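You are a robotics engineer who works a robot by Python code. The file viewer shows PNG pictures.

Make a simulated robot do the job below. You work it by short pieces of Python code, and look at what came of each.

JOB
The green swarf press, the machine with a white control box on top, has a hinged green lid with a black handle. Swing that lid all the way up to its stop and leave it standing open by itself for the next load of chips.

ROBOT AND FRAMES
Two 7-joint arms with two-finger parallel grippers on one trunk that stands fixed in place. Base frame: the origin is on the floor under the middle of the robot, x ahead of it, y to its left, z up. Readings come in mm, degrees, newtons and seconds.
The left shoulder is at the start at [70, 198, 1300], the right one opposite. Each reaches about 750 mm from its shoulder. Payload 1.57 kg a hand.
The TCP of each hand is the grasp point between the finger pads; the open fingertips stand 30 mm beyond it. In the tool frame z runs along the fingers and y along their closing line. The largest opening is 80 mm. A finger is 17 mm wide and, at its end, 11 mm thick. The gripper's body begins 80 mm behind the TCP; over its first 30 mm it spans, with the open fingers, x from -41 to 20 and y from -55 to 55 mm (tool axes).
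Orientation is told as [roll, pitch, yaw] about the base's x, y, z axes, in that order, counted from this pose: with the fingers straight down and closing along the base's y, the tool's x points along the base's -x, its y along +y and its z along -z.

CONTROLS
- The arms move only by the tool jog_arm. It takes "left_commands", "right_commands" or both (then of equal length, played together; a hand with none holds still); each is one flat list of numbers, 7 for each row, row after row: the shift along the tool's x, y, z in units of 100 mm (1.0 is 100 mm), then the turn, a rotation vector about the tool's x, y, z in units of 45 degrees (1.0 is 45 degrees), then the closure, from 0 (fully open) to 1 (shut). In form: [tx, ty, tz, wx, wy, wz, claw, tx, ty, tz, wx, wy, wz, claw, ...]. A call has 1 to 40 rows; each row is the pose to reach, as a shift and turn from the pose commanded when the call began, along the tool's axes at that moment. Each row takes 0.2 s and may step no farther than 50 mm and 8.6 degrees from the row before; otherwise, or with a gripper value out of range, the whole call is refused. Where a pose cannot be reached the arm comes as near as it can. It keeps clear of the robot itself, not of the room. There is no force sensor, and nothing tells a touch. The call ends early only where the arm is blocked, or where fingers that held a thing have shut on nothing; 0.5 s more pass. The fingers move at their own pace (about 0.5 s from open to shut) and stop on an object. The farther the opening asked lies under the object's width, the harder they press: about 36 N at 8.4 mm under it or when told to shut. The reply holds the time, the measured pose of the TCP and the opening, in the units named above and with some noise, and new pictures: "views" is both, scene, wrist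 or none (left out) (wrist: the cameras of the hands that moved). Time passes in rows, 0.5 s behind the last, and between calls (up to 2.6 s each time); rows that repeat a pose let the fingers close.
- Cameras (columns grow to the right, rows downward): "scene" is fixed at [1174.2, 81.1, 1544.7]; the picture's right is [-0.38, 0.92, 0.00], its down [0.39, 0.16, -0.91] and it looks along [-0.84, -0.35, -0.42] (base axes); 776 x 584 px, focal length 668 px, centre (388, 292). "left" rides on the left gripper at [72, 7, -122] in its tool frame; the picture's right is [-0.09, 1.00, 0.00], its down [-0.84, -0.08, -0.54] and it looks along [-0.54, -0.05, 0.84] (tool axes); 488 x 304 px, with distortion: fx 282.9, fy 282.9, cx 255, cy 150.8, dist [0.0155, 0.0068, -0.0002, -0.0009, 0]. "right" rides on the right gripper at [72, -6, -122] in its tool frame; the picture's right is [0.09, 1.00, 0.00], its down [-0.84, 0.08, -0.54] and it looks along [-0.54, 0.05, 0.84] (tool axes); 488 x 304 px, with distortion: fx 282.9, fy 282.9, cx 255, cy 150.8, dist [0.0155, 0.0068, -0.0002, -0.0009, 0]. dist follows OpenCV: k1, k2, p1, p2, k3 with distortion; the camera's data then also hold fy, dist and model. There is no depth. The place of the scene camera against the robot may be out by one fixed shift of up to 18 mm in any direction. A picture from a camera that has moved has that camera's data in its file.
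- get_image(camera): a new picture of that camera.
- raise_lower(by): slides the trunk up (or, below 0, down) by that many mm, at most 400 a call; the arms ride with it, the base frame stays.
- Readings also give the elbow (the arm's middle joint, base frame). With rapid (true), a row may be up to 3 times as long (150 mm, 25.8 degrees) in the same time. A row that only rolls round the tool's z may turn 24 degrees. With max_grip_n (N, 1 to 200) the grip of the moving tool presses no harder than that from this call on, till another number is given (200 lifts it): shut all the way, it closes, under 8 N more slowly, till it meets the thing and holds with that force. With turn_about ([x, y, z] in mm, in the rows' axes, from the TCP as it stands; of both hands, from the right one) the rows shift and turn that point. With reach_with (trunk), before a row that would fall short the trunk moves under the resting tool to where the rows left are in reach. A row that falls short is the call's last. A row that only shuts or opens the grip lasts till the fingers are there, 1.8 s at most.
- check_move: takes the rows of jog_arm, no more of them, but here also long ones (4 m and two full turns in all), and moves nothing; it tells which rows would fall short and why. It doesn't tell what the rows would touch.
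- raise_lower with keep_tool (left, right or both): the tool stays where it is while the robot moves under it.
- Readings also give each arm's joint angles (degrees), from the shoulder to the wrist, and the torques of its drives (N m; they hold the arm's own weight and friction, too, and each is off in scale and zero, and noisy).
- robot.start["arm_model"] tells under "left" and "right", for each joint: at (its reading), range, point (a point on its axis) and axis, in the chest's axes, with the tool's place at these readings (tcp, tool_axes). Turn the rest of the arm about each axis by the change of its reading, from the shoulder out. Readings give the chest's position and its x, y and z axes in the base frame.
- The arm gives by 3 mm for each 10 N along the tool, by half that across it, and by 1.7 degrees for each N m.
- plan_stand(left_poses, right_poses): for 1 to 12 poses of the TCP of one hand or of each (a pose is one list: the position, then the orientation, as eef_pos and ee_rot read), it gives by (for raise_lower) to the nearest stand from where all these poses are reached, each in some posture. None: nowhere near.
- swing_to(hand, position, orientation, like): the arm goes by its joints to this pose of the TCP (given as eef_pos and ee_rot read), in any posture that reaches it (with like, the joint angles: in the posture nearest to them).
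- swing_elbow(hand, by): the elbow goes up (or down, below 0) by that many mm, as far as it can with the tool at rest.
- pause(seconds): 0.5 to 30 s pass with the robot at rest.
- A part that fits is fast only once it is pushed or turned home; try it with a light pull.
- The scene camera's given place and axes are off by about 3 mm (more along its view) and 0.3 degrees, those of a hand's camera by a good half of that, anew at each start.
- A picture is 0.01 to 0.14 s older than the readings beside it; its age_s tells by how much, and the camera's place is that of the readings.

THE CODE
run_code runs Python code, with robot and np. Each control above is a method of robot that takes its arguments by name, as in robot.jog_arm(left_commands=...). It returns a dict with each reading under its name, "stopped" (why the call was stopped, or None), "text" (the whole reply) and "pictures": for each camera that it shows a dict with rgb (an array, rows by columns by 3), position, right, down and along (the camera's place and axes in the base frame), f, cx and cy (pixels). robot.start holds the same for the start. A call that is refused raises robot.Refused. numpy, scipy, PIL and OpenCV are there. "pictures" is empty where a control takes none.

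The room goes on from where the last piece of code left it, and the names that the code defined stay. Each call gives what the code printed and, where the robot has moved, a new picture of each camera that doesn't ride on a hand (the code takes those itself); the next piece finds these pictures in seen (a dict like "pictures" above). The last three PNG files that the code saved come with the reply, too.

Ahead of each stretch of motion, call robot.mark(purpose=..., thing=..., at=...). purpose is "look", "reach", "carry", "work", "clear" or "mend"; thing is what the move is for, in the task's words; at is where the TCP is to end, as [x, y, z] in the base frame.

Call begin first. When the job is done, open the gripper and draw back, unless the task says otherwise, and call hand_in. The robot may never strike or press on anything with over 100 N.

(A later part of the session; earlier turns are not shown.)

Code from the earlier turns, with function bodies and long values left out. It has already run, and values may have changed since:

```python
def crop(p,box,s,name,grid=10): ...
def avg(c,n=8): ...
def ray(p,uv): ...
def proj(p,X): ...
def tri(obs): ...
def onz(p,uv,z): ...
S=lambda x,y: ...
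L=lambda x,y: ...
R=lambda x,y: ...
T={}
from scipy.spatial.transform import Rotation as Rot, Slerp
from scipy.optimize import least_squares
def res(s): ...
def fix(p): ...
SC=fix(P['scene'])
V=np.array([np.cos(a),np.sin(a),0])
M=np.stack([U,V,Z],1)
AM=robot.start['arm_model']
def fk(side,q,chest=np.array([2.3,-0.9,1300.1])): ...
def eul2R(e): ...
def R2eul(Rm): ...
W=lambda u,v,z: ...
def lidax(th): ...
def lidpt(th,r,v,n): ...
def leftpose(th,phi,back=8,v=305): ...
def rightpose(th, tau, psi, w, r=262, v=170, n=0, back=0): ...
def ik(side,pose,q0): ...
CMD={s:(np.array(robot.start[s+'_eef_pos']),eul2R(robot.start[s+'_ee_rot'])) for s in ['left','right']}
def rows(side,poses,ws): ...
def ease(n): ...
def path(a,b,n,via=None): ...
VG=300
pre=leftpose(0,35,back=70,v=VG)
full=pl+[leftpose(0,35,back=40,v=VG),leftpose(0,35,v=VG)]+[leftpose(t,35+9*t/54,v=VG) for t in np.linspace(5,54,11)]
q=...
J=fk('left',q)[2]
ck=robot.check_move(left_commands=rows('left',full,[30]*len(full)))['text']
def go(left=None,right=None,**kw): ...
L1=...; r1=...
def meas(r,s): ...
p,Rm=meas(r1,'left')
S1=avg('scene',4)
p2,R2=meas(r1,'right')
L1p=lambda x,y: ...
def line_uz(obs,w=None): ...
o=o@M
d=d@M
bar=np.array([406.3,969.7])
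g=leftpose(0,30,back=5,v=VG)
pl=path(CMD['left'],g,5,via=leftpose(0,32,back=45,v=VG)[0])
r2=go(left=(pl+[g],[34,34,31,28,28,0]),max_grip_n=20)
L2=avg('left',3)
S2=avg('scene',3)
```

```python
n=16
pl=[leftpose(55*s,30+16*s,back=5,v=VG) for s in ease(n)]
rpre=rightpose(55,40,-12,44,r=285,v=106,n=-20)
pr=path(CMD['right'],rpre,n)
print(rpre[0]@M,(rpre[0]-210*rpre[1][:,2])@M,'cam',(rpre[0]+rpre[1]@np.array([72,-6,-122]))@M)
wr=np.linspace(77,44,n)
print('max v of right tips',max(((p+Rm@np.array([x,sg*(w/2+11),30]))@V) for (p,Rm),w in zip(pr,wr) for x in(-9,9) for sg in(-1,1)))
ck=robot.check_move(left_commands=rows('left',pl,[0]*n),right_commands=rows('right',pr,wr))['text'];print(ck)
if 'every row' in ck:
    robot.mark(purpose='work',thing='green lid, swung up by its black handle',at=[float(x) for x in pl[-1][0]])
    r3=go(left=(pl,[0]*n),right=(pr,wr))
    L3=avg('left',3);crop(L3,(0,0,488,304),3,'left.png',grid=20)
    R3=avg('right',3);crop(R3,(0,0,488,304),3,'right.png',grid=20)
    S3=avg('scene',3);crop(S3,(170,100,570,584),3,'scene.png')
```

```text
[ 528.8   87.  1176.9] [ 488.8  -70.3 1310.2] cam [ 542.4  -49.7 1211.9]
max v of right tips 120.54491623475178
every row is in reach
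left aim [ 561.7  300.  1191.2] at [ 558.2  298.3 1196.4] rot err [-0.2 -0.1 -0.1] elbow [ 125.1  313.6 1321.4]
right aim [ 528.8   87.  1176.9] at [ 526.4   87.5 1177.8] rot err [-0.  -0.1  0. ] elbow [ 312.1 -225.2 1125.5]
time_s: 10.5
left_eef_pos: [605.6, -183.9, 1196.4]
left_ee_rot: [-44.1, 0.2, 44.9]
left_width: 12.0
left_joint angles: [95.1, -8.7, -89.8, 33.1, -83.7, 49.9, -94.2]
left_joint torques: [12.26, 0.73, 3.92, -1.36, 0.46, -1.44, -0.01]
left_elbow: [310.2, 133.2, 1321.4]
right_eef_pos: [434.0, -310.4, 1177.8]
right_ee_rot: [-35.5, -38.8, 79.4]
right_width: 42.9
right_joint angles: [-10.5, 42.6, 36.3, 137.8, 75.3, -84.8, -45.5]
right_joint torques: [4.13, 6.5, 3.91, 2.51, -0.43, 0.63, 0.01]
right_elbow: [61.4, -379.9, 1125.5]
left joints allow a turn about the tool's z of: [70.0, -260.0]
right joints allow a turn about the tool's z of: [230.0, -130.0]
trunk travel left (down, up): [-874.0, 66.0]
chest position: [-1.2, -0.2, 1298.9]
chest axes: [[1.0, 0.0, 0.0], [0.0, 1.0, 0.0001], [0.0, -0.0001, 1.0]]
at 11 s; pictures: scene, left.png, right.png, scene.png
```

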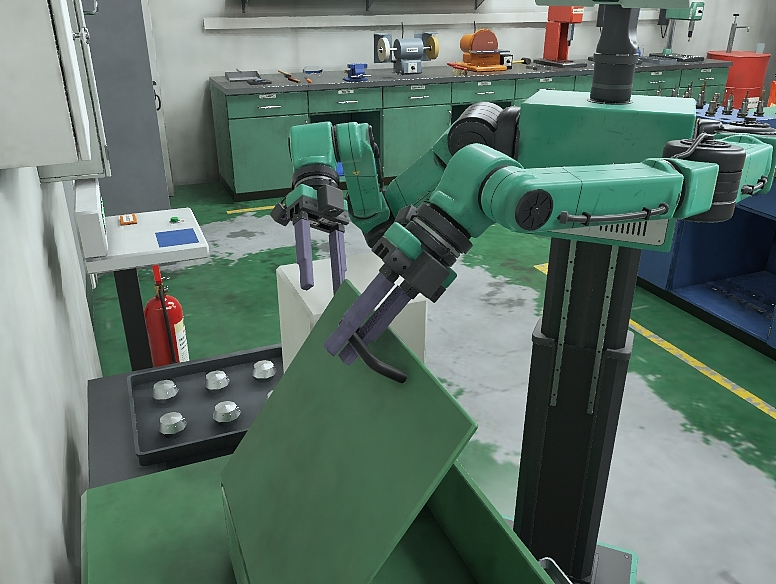

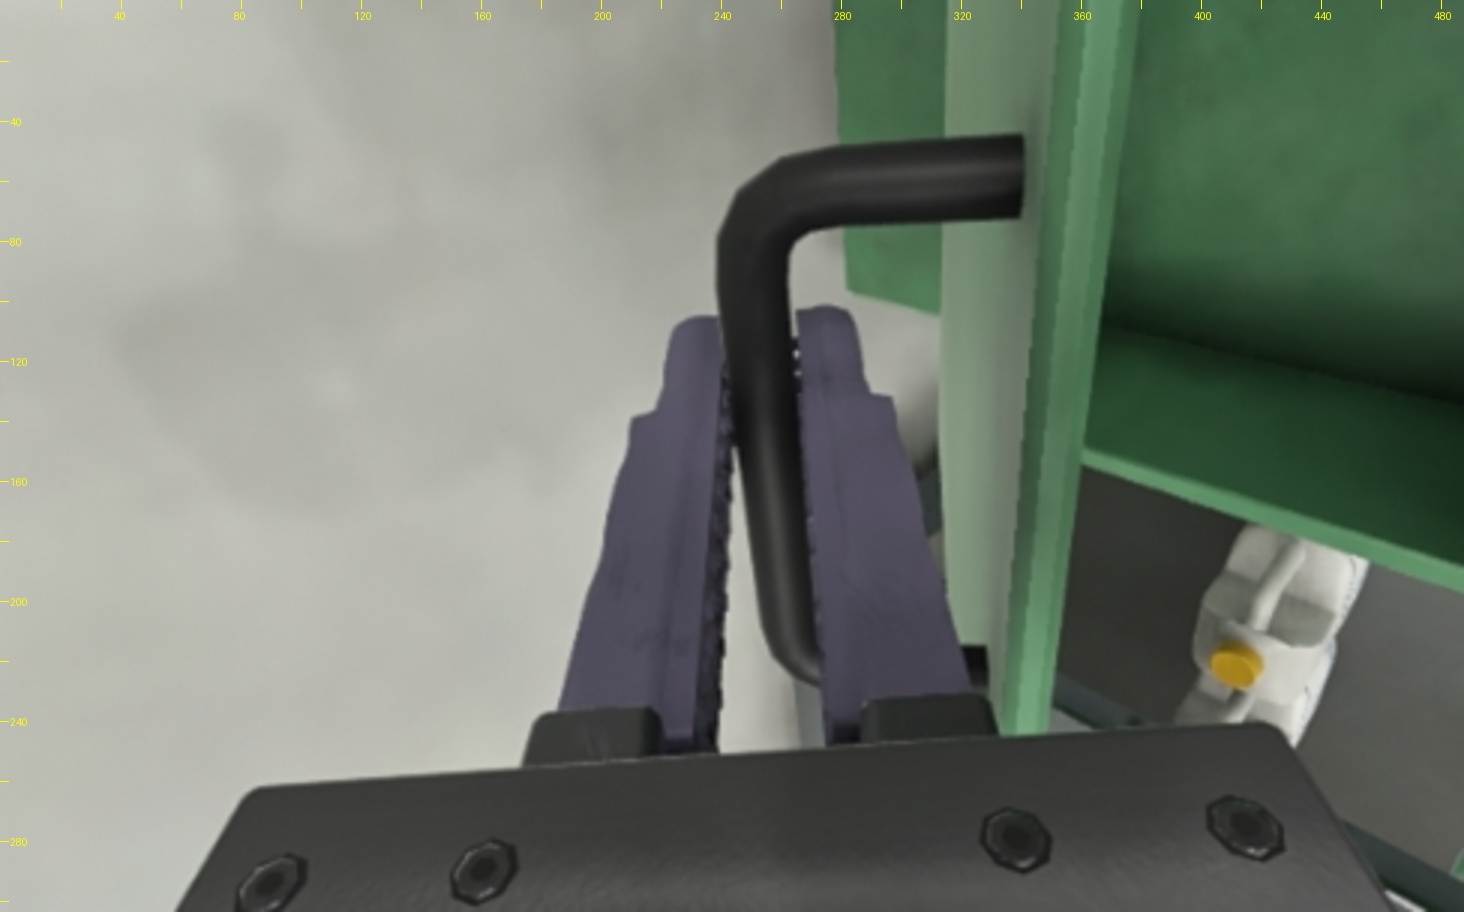

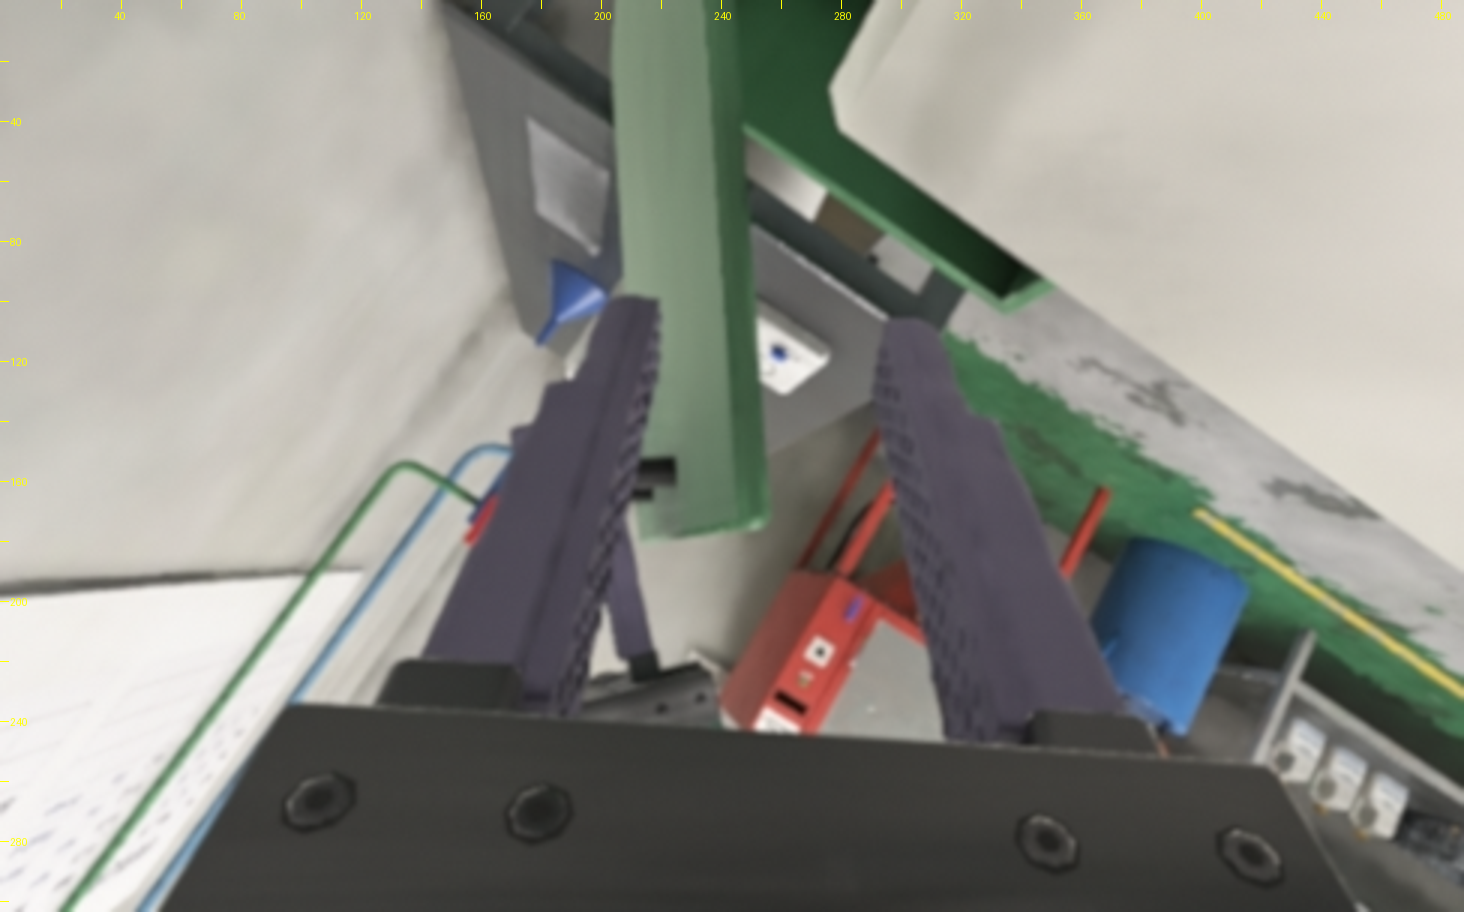

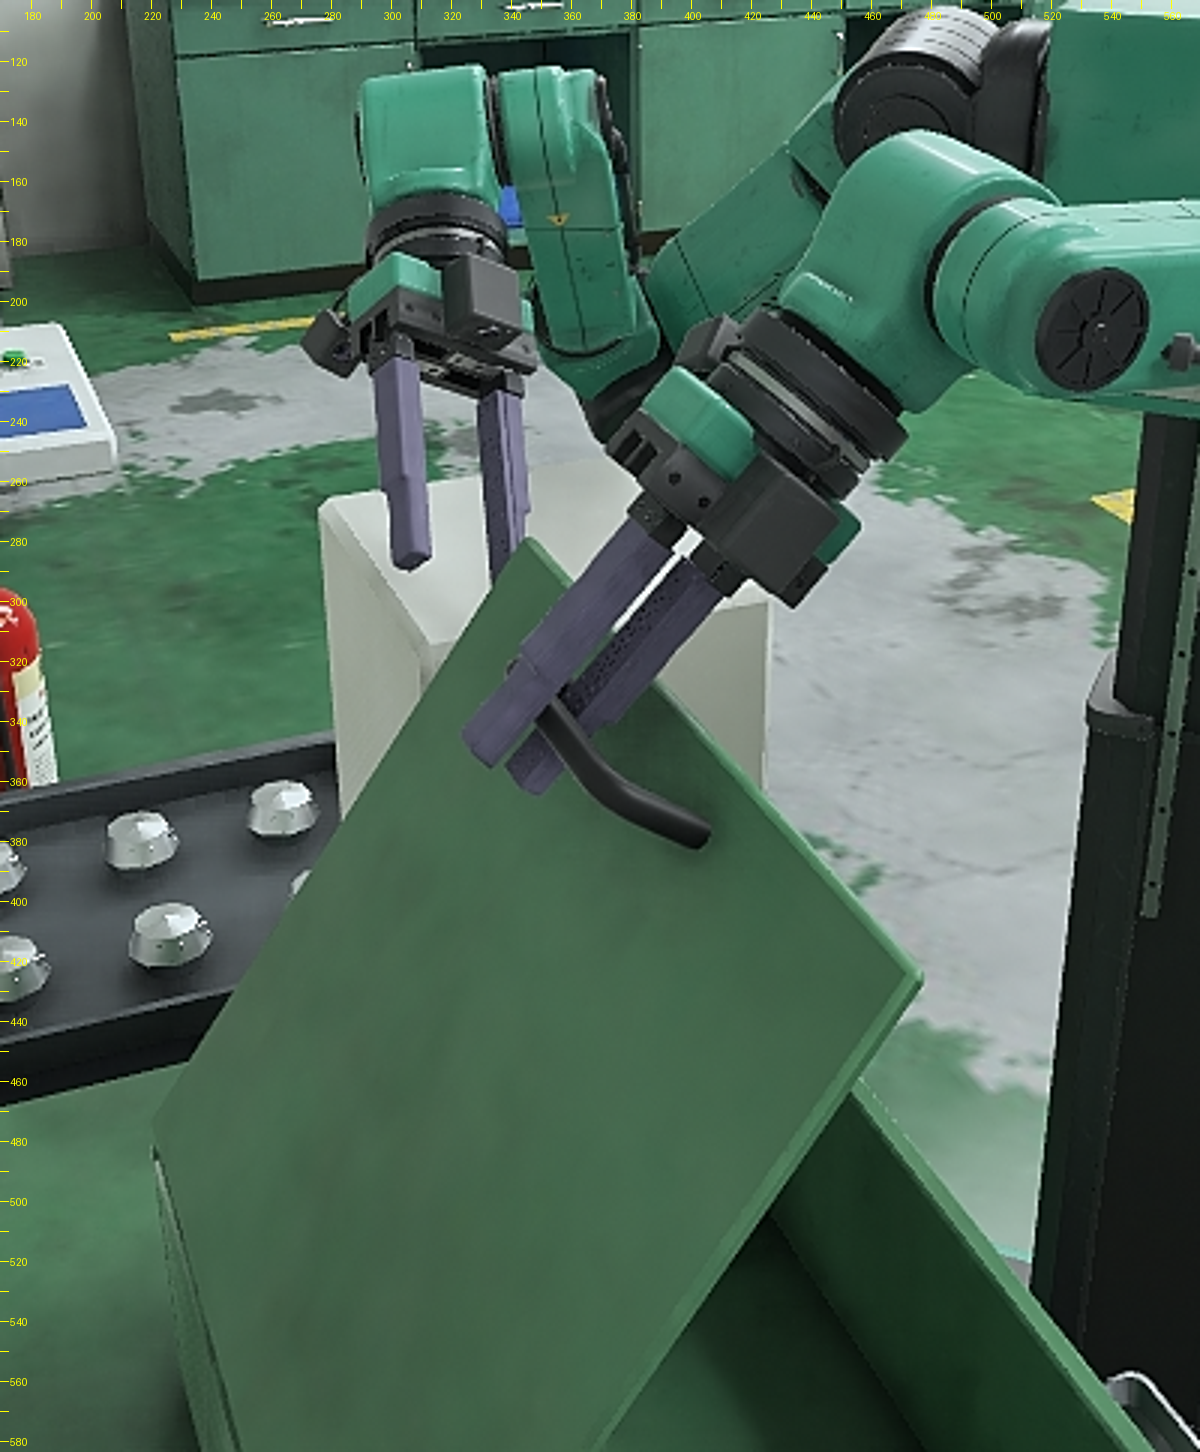

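```python
S3f=fix(S3)
S3p=lambda x,y:(S3f,np.array([170+x/3-.5,100+y/3-.5]))
R3p=lambda x,y:(R3,np.array([x/3-.5,y/3-.5]))
L3p=lambda x,y:(L3,np.array([x/3-.5,y/3-.5]))
def onv(p,uv,v):
    o,d=ray(p,uv);o=o@M;d=d@M;return o+d*(v-o[1])/d[1]
print('corner top',tri([S3p(526,538),R3p(738,531)])[0]@M,'corner under',tri([S3p(537,544),R3p(770,527)])[0]@M)
fe=line_uz([S3p(526,538),S3p(912,968),L3p(1056,5),L3p(1003,720),R3p(738,531)]);print('front top edge',fe[:2])
print('front under edge',line_uz([S3p(924,978),L3p(1138,5),L3p(1050,720),R3p(770,527)])[:2])
print('side edge top',onv(*R3p(706,3),140.5),onv(*R3p(738,531),140.5),' under',onv(*R3p(738,3),140.5),onv(*R3p(770,527),140.5))
print('scene side edge',onv(*S3p(526,538),140.5),onv(*S3p(153,1118),140.5),'closed',onv(SC,S(928,86)[1],140.5),onv(SC,S(79,303)[1],140.5))
a0,b0=onv(SC,S(928,86)[1],140.5)[[0,2]],onv(SC,S(79,303)[1],140.5)[[0,2]]
a1,b1=onv(*S3p(526,538),140.5)[[0,2]],onv(*S3p(153,1118),140.5)[[0,2]]
def rot2(x,h,t):
    t=np.radians(t);return h+np.array([[np.cos(t),np.sin(t)],[-np.sin(t),np.cos(t)]])@(x-h)
p,Rm=meas(r3,'left');bar1=((p+4.5*Rm[:,2])@M)[[0,2]]
f=lambda x:np.r_[rot2(a0,x[:2],x[2])-a1,rot2(b0,x[:2],x[2])-b1,rot2(np.array([382.3,931.2]),x[:2],x[2])-fe[0],rot2(bar,x[:2],x[2])-bar1]
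s=least_squares(f,[695,926,55]);print('hinge',s.x,s.fun)
def track(side,poses,q,sub=1):
    out=[]
    for ps_ in poses:
        q,e=ik(side,ps_,q);out.append(q)
    return out
print(track('right',pr,np.array(r2['right_joint angles']))[-1],r3['right_joint angles'])
print(track('left',pl,np.array(r2['left_joint angles']))[-1],r3['left_joint angles'])
```

```text
corner top [ 513.   147.3 1188.3] corner under [ 507.4  145.  1183.7]
front top edge (array([ 513.2, 1188.8]), array([ 1.5, -0.4,  0.3, -0.5, -1. ]))
front under edge (array([ 507.1, 1184.1]), array([ 1. ,  0.1, -0.4, -0.9]))
side edge top [ 586.1  140.5 1085.7] [ 512.9  140.5 1189.9]  under [ 580.   140.5 1080.6] [ 507.1  140.5 1185.2]
scene side edge [ 511.7  140.5 1184.2] [693.4 140.5 934.2] closed [382.5 140.5 930.4] [695.5 140.5 929.7]
hinge [698.2 932.2  54.4] [ 1.2  3.6  1.2 -1.3  0.3 -0.4 -2.6 -1.8]
[-15.1  46.9  38.  137.1  77.9 -79.9 -44.9] [-10.5, 42.6, 36.3, 137.8, 75.3, -84.8, -45.5]
[ 93.9 -10.6 -88.3  29.9 -84.8  50.1 -95.8] [95.1, -8.7, -89.8, 33.1, -83.7, 49.9, -94.2]
at 11 s; pictures: none, as the robot has not moved
```

```python
HU,HZ=696.5,932.5;NU=-9.3;TH0=54.85
def fork(th,tau,psi,w,gap=0,rc=287,vt=170):
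    # finger under the lid just touching (gap 0); its centre line crosses the side edge at radius rc
    t=np.radians(tau);d=(vt-140.5)/np.cos(t)+8.5*np.tan(t)
    n=NU-gap-max(0,-d*np.tan(np.radians(psi)))
    return rightpose(th,tau,psi,w,r=rc-(vt-140.5)*np.tan(t),v=vt,n=n)
def play(tau,psi,w,vt=170):
    t=np.radians(tau);s=np.radians(abs(psi));d=(vt-140.5)/np.cos(t)+8.5*np.tan(t)
    return (w-d*np.sin(s))/np.cos(s)-8
def boxdist(X):
    x=X@M;return np.linalg.norm(np.maximum(np.maximum(np.array([372,-95,780])-x,x-np.array([552,100,1120])),0),axis=-1)
def clear(q,ch):
    p,Rm,J=fk('right',q,np.array(ch));s=np.linspace(0,1,20)[:,None]
    return J[3]@M,J[5]@M,round(boxdist(J[3]*(1-s)+J[5]*s).min()),round(boxdist(np.array([p+Rm@np.array(c) for c in [(72,-6,-122),(20,55,-80),(20,55,-125),(9,30,30),(9,30,-20)]])).min())
ins=path(CMD['right'],fork(TH0,40,-8,26),6,via=rightpose(TH0,40,-9,36,r=266,v=162,n=-25)[0])
sw=[fork(t,np.interp(t,[TH0,92],[40,28]),np.interp(t,[TH0,92],[-8,16]),26) for t in TH0+(92-TH0)*ease(12)]
en=[fork(t,np.interp(t,[92,102],[28,20]),np.interp(t,[92,102],[16,28]),np.interp(t,[92,102],[26,80])) for t in np.linspace(93,102,6)]
qs=track('right',ins+sw+en,np.array(r3['right_joint angles']))
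for q in qs[::2]+[qs[-1]]:print(q,*clear(q,r3['chest position']))
print(play(40,-8,26),play(28,16,26))
```

```text
[ -9.7  43.4  33.2 136.9  73.5 -82.8 -44.8] [ 311.8 -225.8 1127.1] [ 485.   -62.9 1305.8] 102 16
[ -6.5  45.1  23.2 135.9  66.2 -77.  -40.9] [ 322.  -218.6 1129.4] [ 482.4  -30.8 1294.7] 89 38
[ -4.2  45.6  17.5 134.9  61.5 -73.7 -38.7] [ 327.1 -213.  1129.5] [ 480.5  -14.2 1288.1] 81 39
[ -2.9  45.8  17.3 133.6  62.1 -73.4 -38.4] [ 330.3 -210.5 1130.4] [ 486.1  -14.2 1289.9] 81 43
[  2.   46.8  17.9 128.1  66.9 -73.8 -38.2] [ 342.5 -202.7 1136.1] [ 510.7  -20.2 1299.4] 84 56
[  9.6  48.2  16.9 119.   72.1 -73.7 -37.6] [ 359.7 -190.6 1146. ] [ 547.4  -27.7 1309.3] 86 75
[ 18.1  49.1  13.9 108.4  75.4 -73.3 -36.3] [ 376.2 -176.1 1157.4] [ 585.2  -34.1 1314.4] 85 99
[ 26.4  49.1   9.9  98.1  76.6 -72.9 -35. ] [ 390.1 -160.6 1168.9] [ 617.8  -37.5 1315.6] 82 116
[ 32.4  48.7   6.9  90.6  76.5 -72.6 -34.2] [ 399.  -148.8 1177.6] [ 638.8  -38.7 1314.9] 79 130
[ 34.9  48.3   5.8  87.1  76.1 -71.8 -34. ] [ 402.3 -143.4 1181.1] [ 648.1  -40.  1312.9] 78 136
[ 38.4  47.4   4.6  81.3  74.7 -69.2 -33.5] [ 406.6 -134.7 1185.8] [ 662.7  -43.9 1306.8] 77 149
[ 41.9  46.5   3.3  75.3  73.1 -66.6 -32.7] [ 410.9 -126.1 1191.4] [ 676.2  -47.3 1300.1] 78 162
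[ 43.8  46.1   2.6  72.2  72.2 -65.2 -32.1] [ 413.  -121.8 1194.6] [ 682.5  -48.7 1296.7] 79 168
11.84097151664335 8.171433446138849
at 11 s; pictures: none, as the robot has not moved
```

```python
robot.mark(purpose='reach',thing='side edge of the green lid',at=[float(x) for x in ins[-1][0]])
r4=robot.swing_elbow(hand='right',by=100)
print(r4['text'])
pm=meas(r4,'right');print('drift',(pm[0]-CMD['right'][0])@M)
qs=track('right',ins+sw+en,np.array(r4['right_joint angles']))
for q in qs[::3]+[qs[-1]]:print(q,*clear(q,r4['chest position']))
if np.linalg.norm(pm[0]-CMD['right'][0])<4.5 and not r4['stopped']:
    r5=go(right=(ins,[44,44,42,36,30,26]))
    R5=avg('right',3);crop(R5,(0,0,488,304),3,'right.png',grid=20)
    S5=avg('scene',3);crop(S5,(250,150,500,420),4,'scene.png')
```

```text
time_s: 11.8
left_eef_pos: [605.9, -184.2, 1196.6]
left_ee_rot: [-44.2, 0.2, 44.7]
left_width: 12.0
left_joint angles: [95.2, -8.8, -89.7, 33.1, -83.6, 49.9, -94.3]
left_joint torques: [12.3, 1.15, 3.39, -0.94, 0.34, -1.17, 0.09]
left_elbow: [310.2, 133.2, 1321.4]
right_eef_pos: [434.3, -310.3, 1177.8]
right_ee_rot: [-35.5, -38.8, 79.4]
right_width: 42.9
right_joint angles: [-46.8, 62.6, 58.8, 138.1, 88.8, -58.8, -42.1]
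right_joint torques: [3.87, 5.27, 5.55, 0.68, -0.64, 0.61, -0.01]
right_elbow: [12.7, -430.2, 1226.1]
trunk travel left (down, up): [-874.0, 66.0]
chest position: [0.8, -1.4, 1298.9]
chest axes: [[1.0, 0.0, 0.0], [0.0, 1.0, 0.0004], [0.0, -0.0004, 1.0]]
drift [-2.3  0.8  0.9]
[-47.1  64.8  56.5 137.3  86.9 -56.1 -40.7] [ 318.7 -295.7 1230.2] [ 487.3  -62.4 1305.8] 167 17
[-48.4  74.9  47.9 136.   74.6 -44.3 -28.3] [ 348.  -281.5 1255.7] [ 483.5  -19.  1290.4] 159 38
[-48.   77.   46.8 134.4  73.4 -41.7 -25.9] [ 354.  -277.5 1261.3] [ 488.4  -13.7 1289.9] 160 43
[-44.2  80.9  48.5 124.6  88.4 -40.6 -31.3] [ 365.3 -268.9 1273.2] [ 530.6  -23.4 1304.8] 174 65
[-42.3  89.6  48.2 108.2 108.5 -37.4 -37.7] [ 384.1 -250.1 1301.3] [ 587.4  -33.5 1314.4] 190 100
[-47.3  99.5  50.3  91.5 127.3 -35.8 -44.5] [ 401.2 -223.  1328.9] [ 632.3  -37.8 1315.3] 200 125
[-51.5 103.6  52.6  83.6 134.7 -35.7 -47.1] [ 408.4 -208.4 1336.4] [ 650.4  -39.4 1313. ] 202 138
[-58.2 107.9  56.3  73.2 142.7 -33.7 -49.5] [ 416.8 -190.  1338.8] [ 671.9  -45.1 1303.5] 198 157
[-62.7 110.9  58.8  66.2 146.8 -32.9 -49.8] [ 422.2 -176.5 1338.1] [ 684.8  -48.2 1296.7] 195 170
right aim [ 536.3  148.6 1162.4] at [ 533.7  148.9 1163.1] rot err [-0.1  0.   0.1] elbow [ 354.  -275.9 1259.6]
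time_s: 13.4
left_eef_pos: [606.1, -184.4, 1196.8]
left_ee_rot: [-44.3, 0.1, 44.9]
left_width: 12.0
left_joint angles: [95.2, -8.7, -89.8, 33.2, -83.7, 49.8, -94.0]
left_joint torques: [11.58, 0.58, 3.69, -1.55, 0.46, -1.05, -0.07]
left_elbow: [310.2, 133.2, 1321.4]
right_eef_pos: [482.6, -272.2, 1163.1]
right_ee_rot: [-39.5, -38.7, 79.5]
right_width: 25.8
right_joint angles: [-47.3, 76.2, 45.7, 136.4, 70.9, -43.0, -24.8]
right_joint torques: [5.6, 4.62, 6.11, 0.95, -0.84, 0.63, -0.06]
right_elbow: [55.1, -445.4, 1259.6]
right joints allow a turn about the tool's z of: [200.0, -150.0]
trunk travel left (down, up): [-874.0, 66.0]
chest position: [1.1, -1.5, 1299.0]
chest axes: [[1.0, 0.0, -0.0003], [0.0, 1.0, 0.0004], [0.0003, -0.0004, 1.0]]
at 13 s; pictures: scene, right.png, scene.png
```

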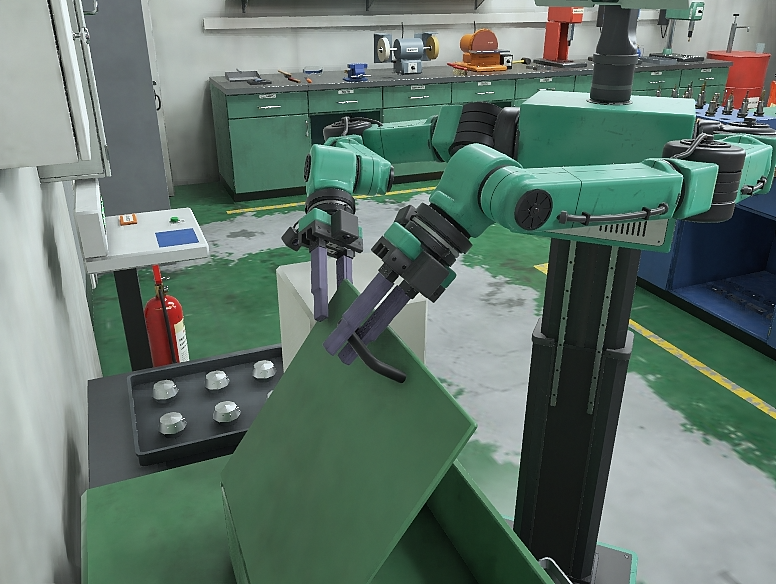

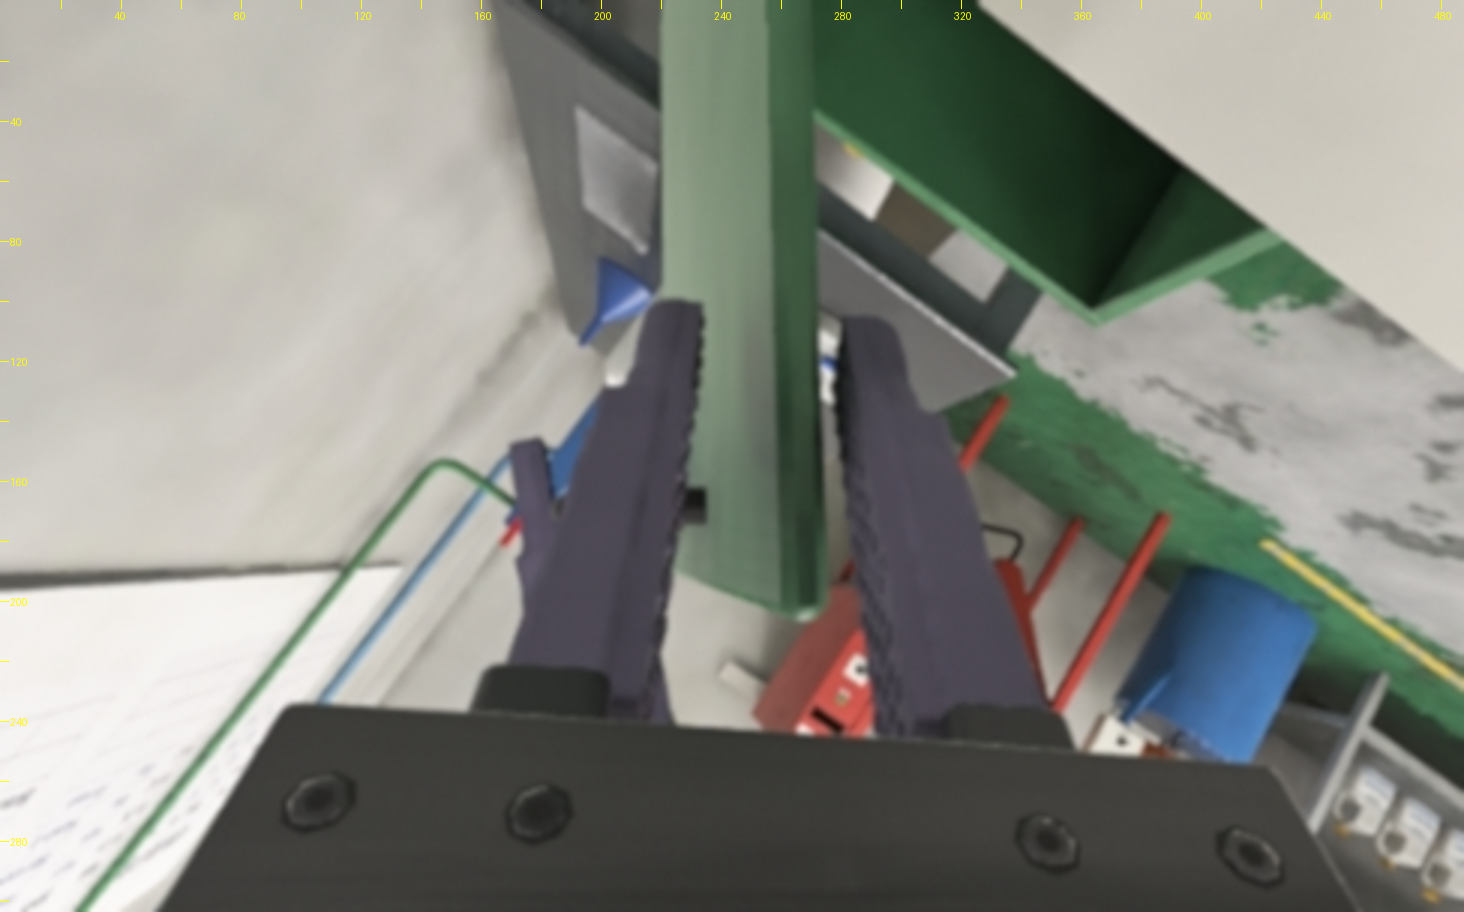

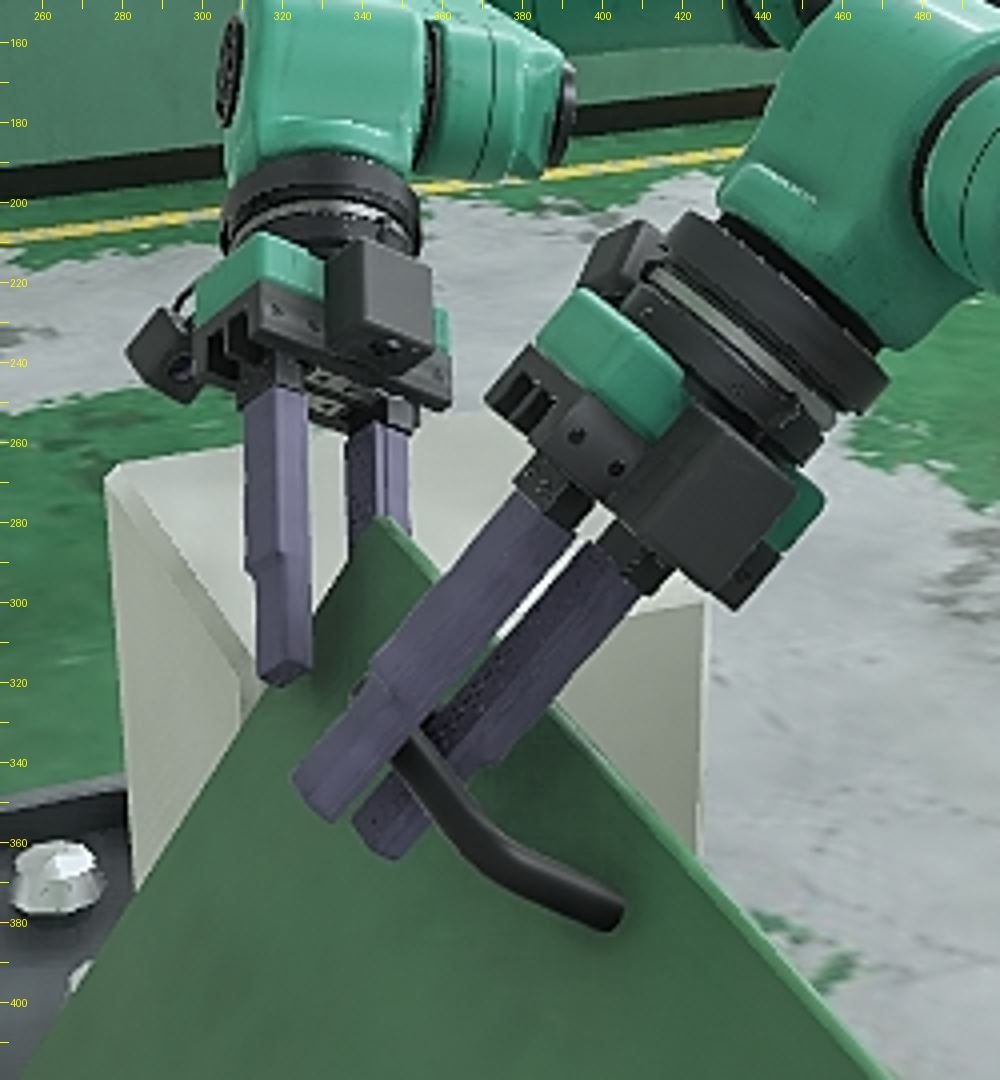

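```python
lp,lR=CMD['left'];lz=lR[:,2]
f0=fork(TH0+0.8,40,-8,26)
robot.mark(purpose='clear',thing='black handle of the lid',at=[float(x) for x in lp-130*lz])
dist=[5,6,16,38,66,92,112,125,130]
pl=[(lp-d*lz,lR) for d in dist]
r6=go(left=(pl,[26]*len(pl)),right=([f0]*len(pl),[26]*len(pl)))
R6=avg('right',2);crop(R6,(0,0,488,304),2,'right0.png',grid=20)
ths=TH0+.8+(92.5-TH0-.8)*ease(12)
sw=[fork(t,np.interp(t,[TH0,92],[40,28]),np.interp(t,[TH0,92],[-8,16]),26) for t in ths]
ck=robot.check_move(right_commands=rows('right',sw,[26]*12))['text'];print(ck)
if not r6['stopped'] and 'every row' in ck and np.linalg.norm(meas(r6,'left')[0]-pl[-1][0])<8:
    robot.mark(purpose='work',thing='green lid, swung up to its stop',at=[float(x) for x in sw[-1][0]])
    r7=go(right=(sw,[26]*12))
    R7=avg('right',3);crop(R7,(0,0,488,304),3,'right.png',grid=20)
    S7=avg('scene',3);crop(S7,(60,80,400,584),3,'scene.png')
```

```text
left aim [ 471.4  300.  1284.7] at [ 469.5  298.5 1286. ] rot err [-0.1 -0.2 -0.1] elbow [  52.4  381.7 1375.2]
right aim [ 539.5  148.6 1164.6] at [ 538.1  149.7 1164.8] rot err [ 0.1 -0.4  0.1] elbow [ 351.8 -275.8 1259.8]
time_s: 15.8
left_eef_pos: [543.0, -121.0, 1286.0]
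left_ee_rot: [-44.2, 0.1, 44.9]
left_width: 25.8
left_joint angles: [107.9, 14.0, -87.7, 67.9, -84.7, 59.0, -77.8]
left_joint torques: [11.15, 1.2, 5.88, -1.37, 0.66, -0.58, 0.02]
left_elbow: [307.0, 232.8, 1375.2]
right_eef_pos: [486.3, -274.8, 1164.8]
right_ee_rot: [-39.3, -39.1, 79.4]
right_width: 26.6
right_joint angles: [-46.9, 76.3, 46.0, 135.7, 72.5, -43.1, -25.7]
right_joint torques: [6.22, 5.04, 7.21, -0.27, -1.44, 1.1, 0.03]
right_elbow: [53.6, -443.8, 1259.8]
left joints allow a turn about the tool's z of: [90.0, -250.0]
right joints allow a turn about the tool's z of: [200.0, -140.0]
trunk travel left (down, up): [-874.0, 66.0]
chest position: [2.1, -1.8, 1299.5]
chest axes: [[1.0, 0.0, -0.0018], [0.0, 1.0, 0.0008], [0.0018, -0.0008, 1.0]]
every row is in reach
right aim [ 703.9  141.4 1219. ] at [ 702.9  143.2 1219.9] rot err [ 0.2 -0.3  0.4] elbow [ 409.  -211.6 1341.2]
time_s: 18.6
left_eef_pos: [543.1, -120.8, 1286.2]
left_ee_rot: [-44.2, 0.1, 44.9]
left_width: 25.8
left_joint angles: [108.0, 14.1, -87.7, 68.1, -84.8, 59.0, -77.6]
left_joint torques: [11.35, 0.85, 5.99, -1.75, 0.72, -0.56, -0.04]
left_elbow: [306.5, 231.6, 1377.0]
right_eef_pos: [598.2, -395.9, 1219.9]
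right_ee_rot: [-11.2, -62.1, 41.2]
right_width: 26.4
right_joint angles: [-46.4, 103.4, 48.0, 85.2, 135.4, -36.5, -47.8]
right_joint torques: [9.82, 6.35, 6.85, -2.08, -0.73, 1.36, 0.05]
right_elbow: [139.5, -438.9, 1341.2]
right joints allow a turn about the tool's z of: [230.0, -130.0]
trunk travel left (down, up): [-874.0, 66.0]
chest position: [4.0, -0.7, 1299.3]
chest axes: [[1.0, 0.0, -0.0024], [0.0, 1.0, 0.0008], [0.0024, -0.0008, 1.0]]
at 19 s; pictures: scene, right0.png, right.png, scene.png
```

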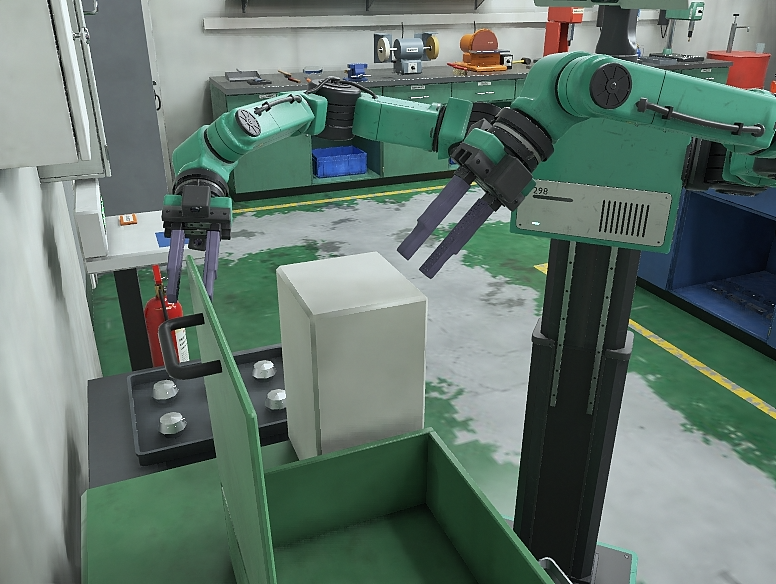

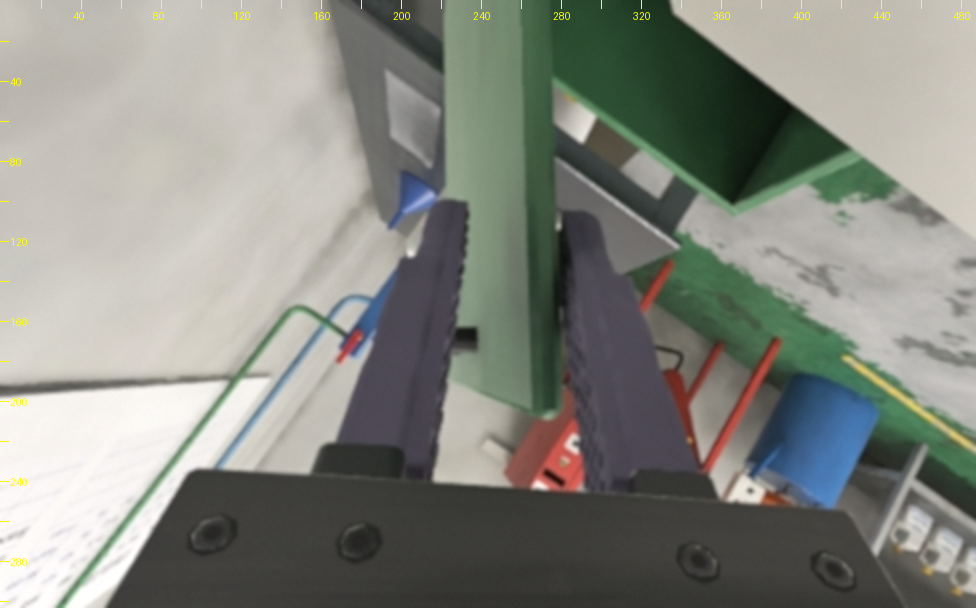

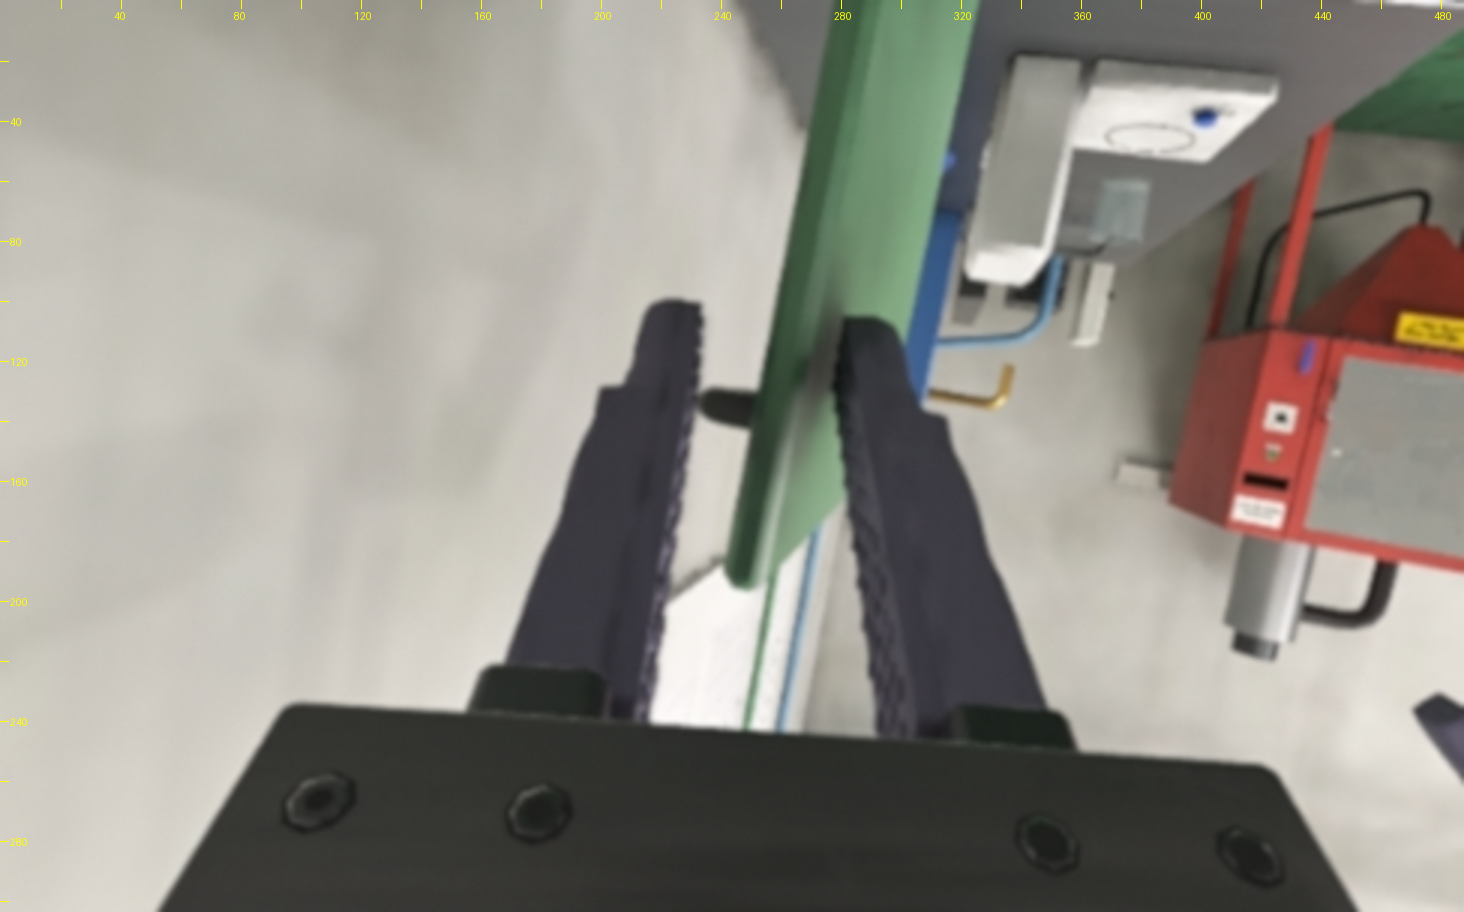

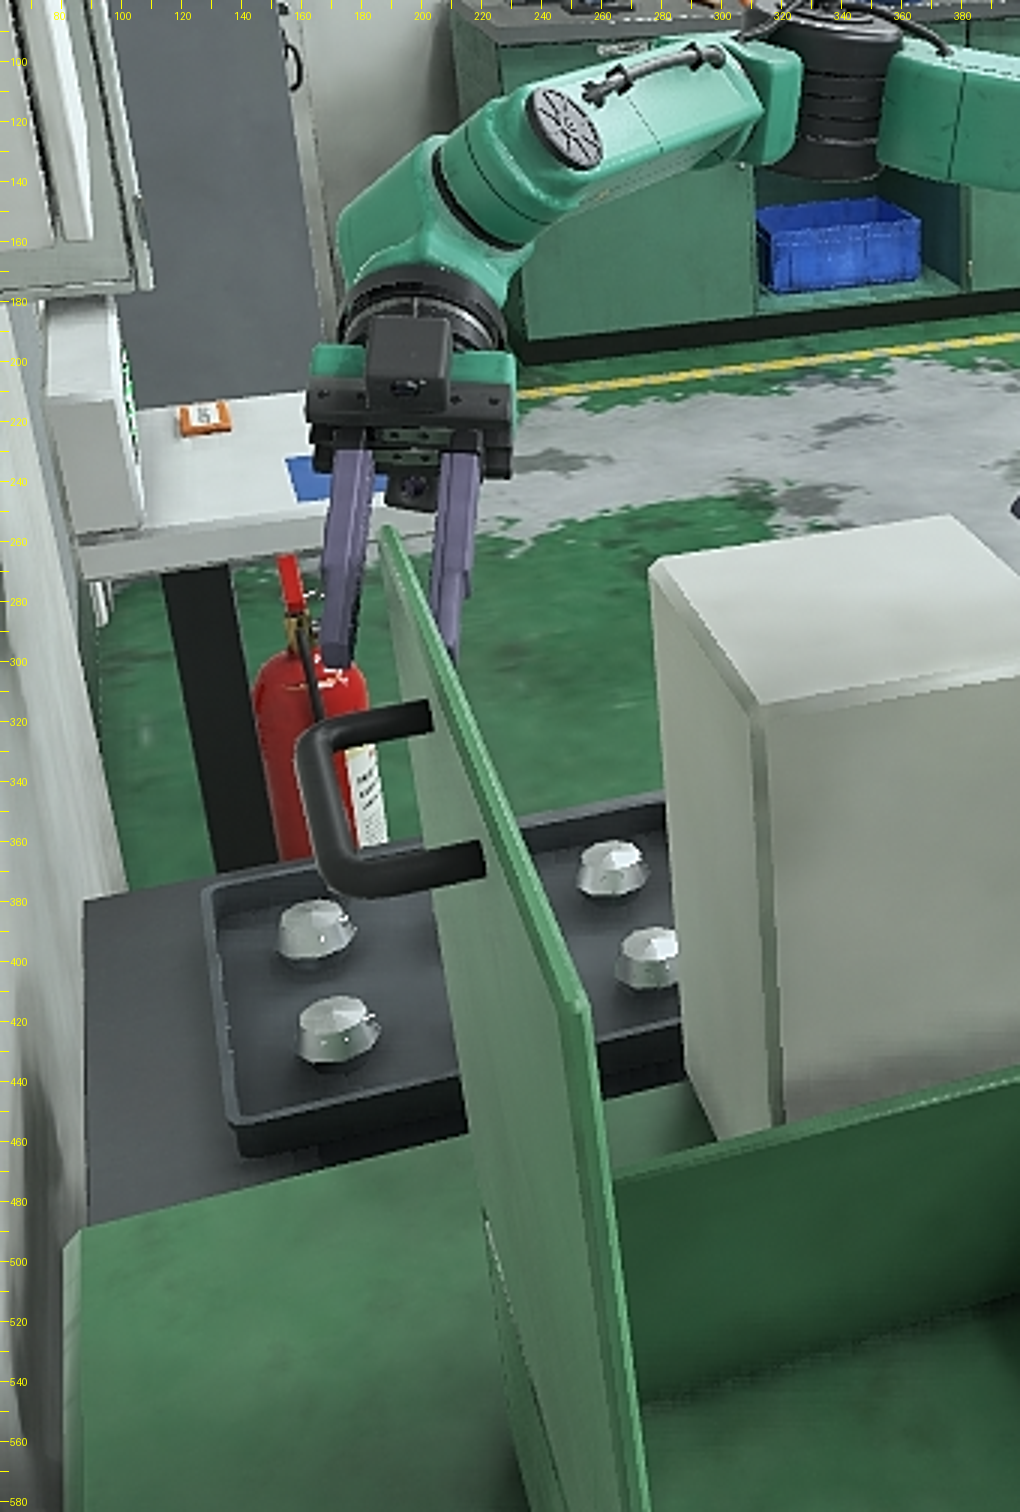

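```python
def ang(p,uv,v=474.3,n=-1.3):
    x=onv(fix(p),np.array(uv,float),v);du,dz=x[0]-HU,x[2]-HZ;r=np.hypot(du,dz)
    return round(np.degrees(np.arctan2(dz,-du)-n/r),2),round(r,1)
print('angle',ang(S7,(60+566/3-.5,80+1001/3-.5)))
def fk_(t,w=26,**k):return fork(t,np.interp(t,[92,102,112],[28,22,16]),np.interp(t,[92,102,112],[16,22,31]),w,**k)
pr=[fk_(t) for t in 92.5+4.5*ease(4)]
robot.mark(purpose='work',thing='green lid, swung up to its stop',at=[float(x) for x in pr[-1][0]])
r8=go(right=(pr,[26]*4))
R8=avg('right',3);crop(R8,(0,0,488,304),3,'right.png',grid=20)
S8=avg('scene',3);crop(S8,(60,80,400,584),3,'scene.png')
```

```text
angle (np.float64(90.48), np.float64(316.0))
right aim [ 724.8  140.5 1218.2] at [ 723.6  142.9 1218.5] rot err [0.  0.1 0.4] elbow [ 413.3 -193.1 1345.1]
time_s: 19.6
left_eef_pos: [543.1, -120.7, 1286.1]
left_ee_rot: [-44.2, 0.1, 44.9]
left_width: 25.8
left_joint angles: [108.0, 14.1, -87.7, 68.2, -84.8, 59.0, -77.6]
left_joint torques: [11.54, 1.31, 5.95, -1.58, 0.7, -0.56, -0.02]
left_elbow: [306.5, 231.6, 1377.0]
right_eef_pos: [612.6, -410.7, 1218.5]
right_ee_rot: [-2.6, -64.1, 30.6]
right_width: 26.3
right_joint angles: [-52.5, 107.3, 51.9, 76.5, 143.7, -37.5, -50.8]
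right_joint torques: [9.91, 4.93, 6.38, -1.98, -0.49, 1.02, -0.03]
right_elbow: [155.6, -428.8, 1345.1]
right joints allow a turn about the tool's z of: [230.0, -120.0]
trunk travel left (down, up): [-874.0, 66.0]
chest position: [4.2, -0.6, 1299.3]
chest axes: [[1.0, 0.0, -0.0026], [0.0, 1.0, 0.0008], [0.0026, -0.0008, 1.0]]
at 20 s; pictures: scene, right.png, scene.png
```

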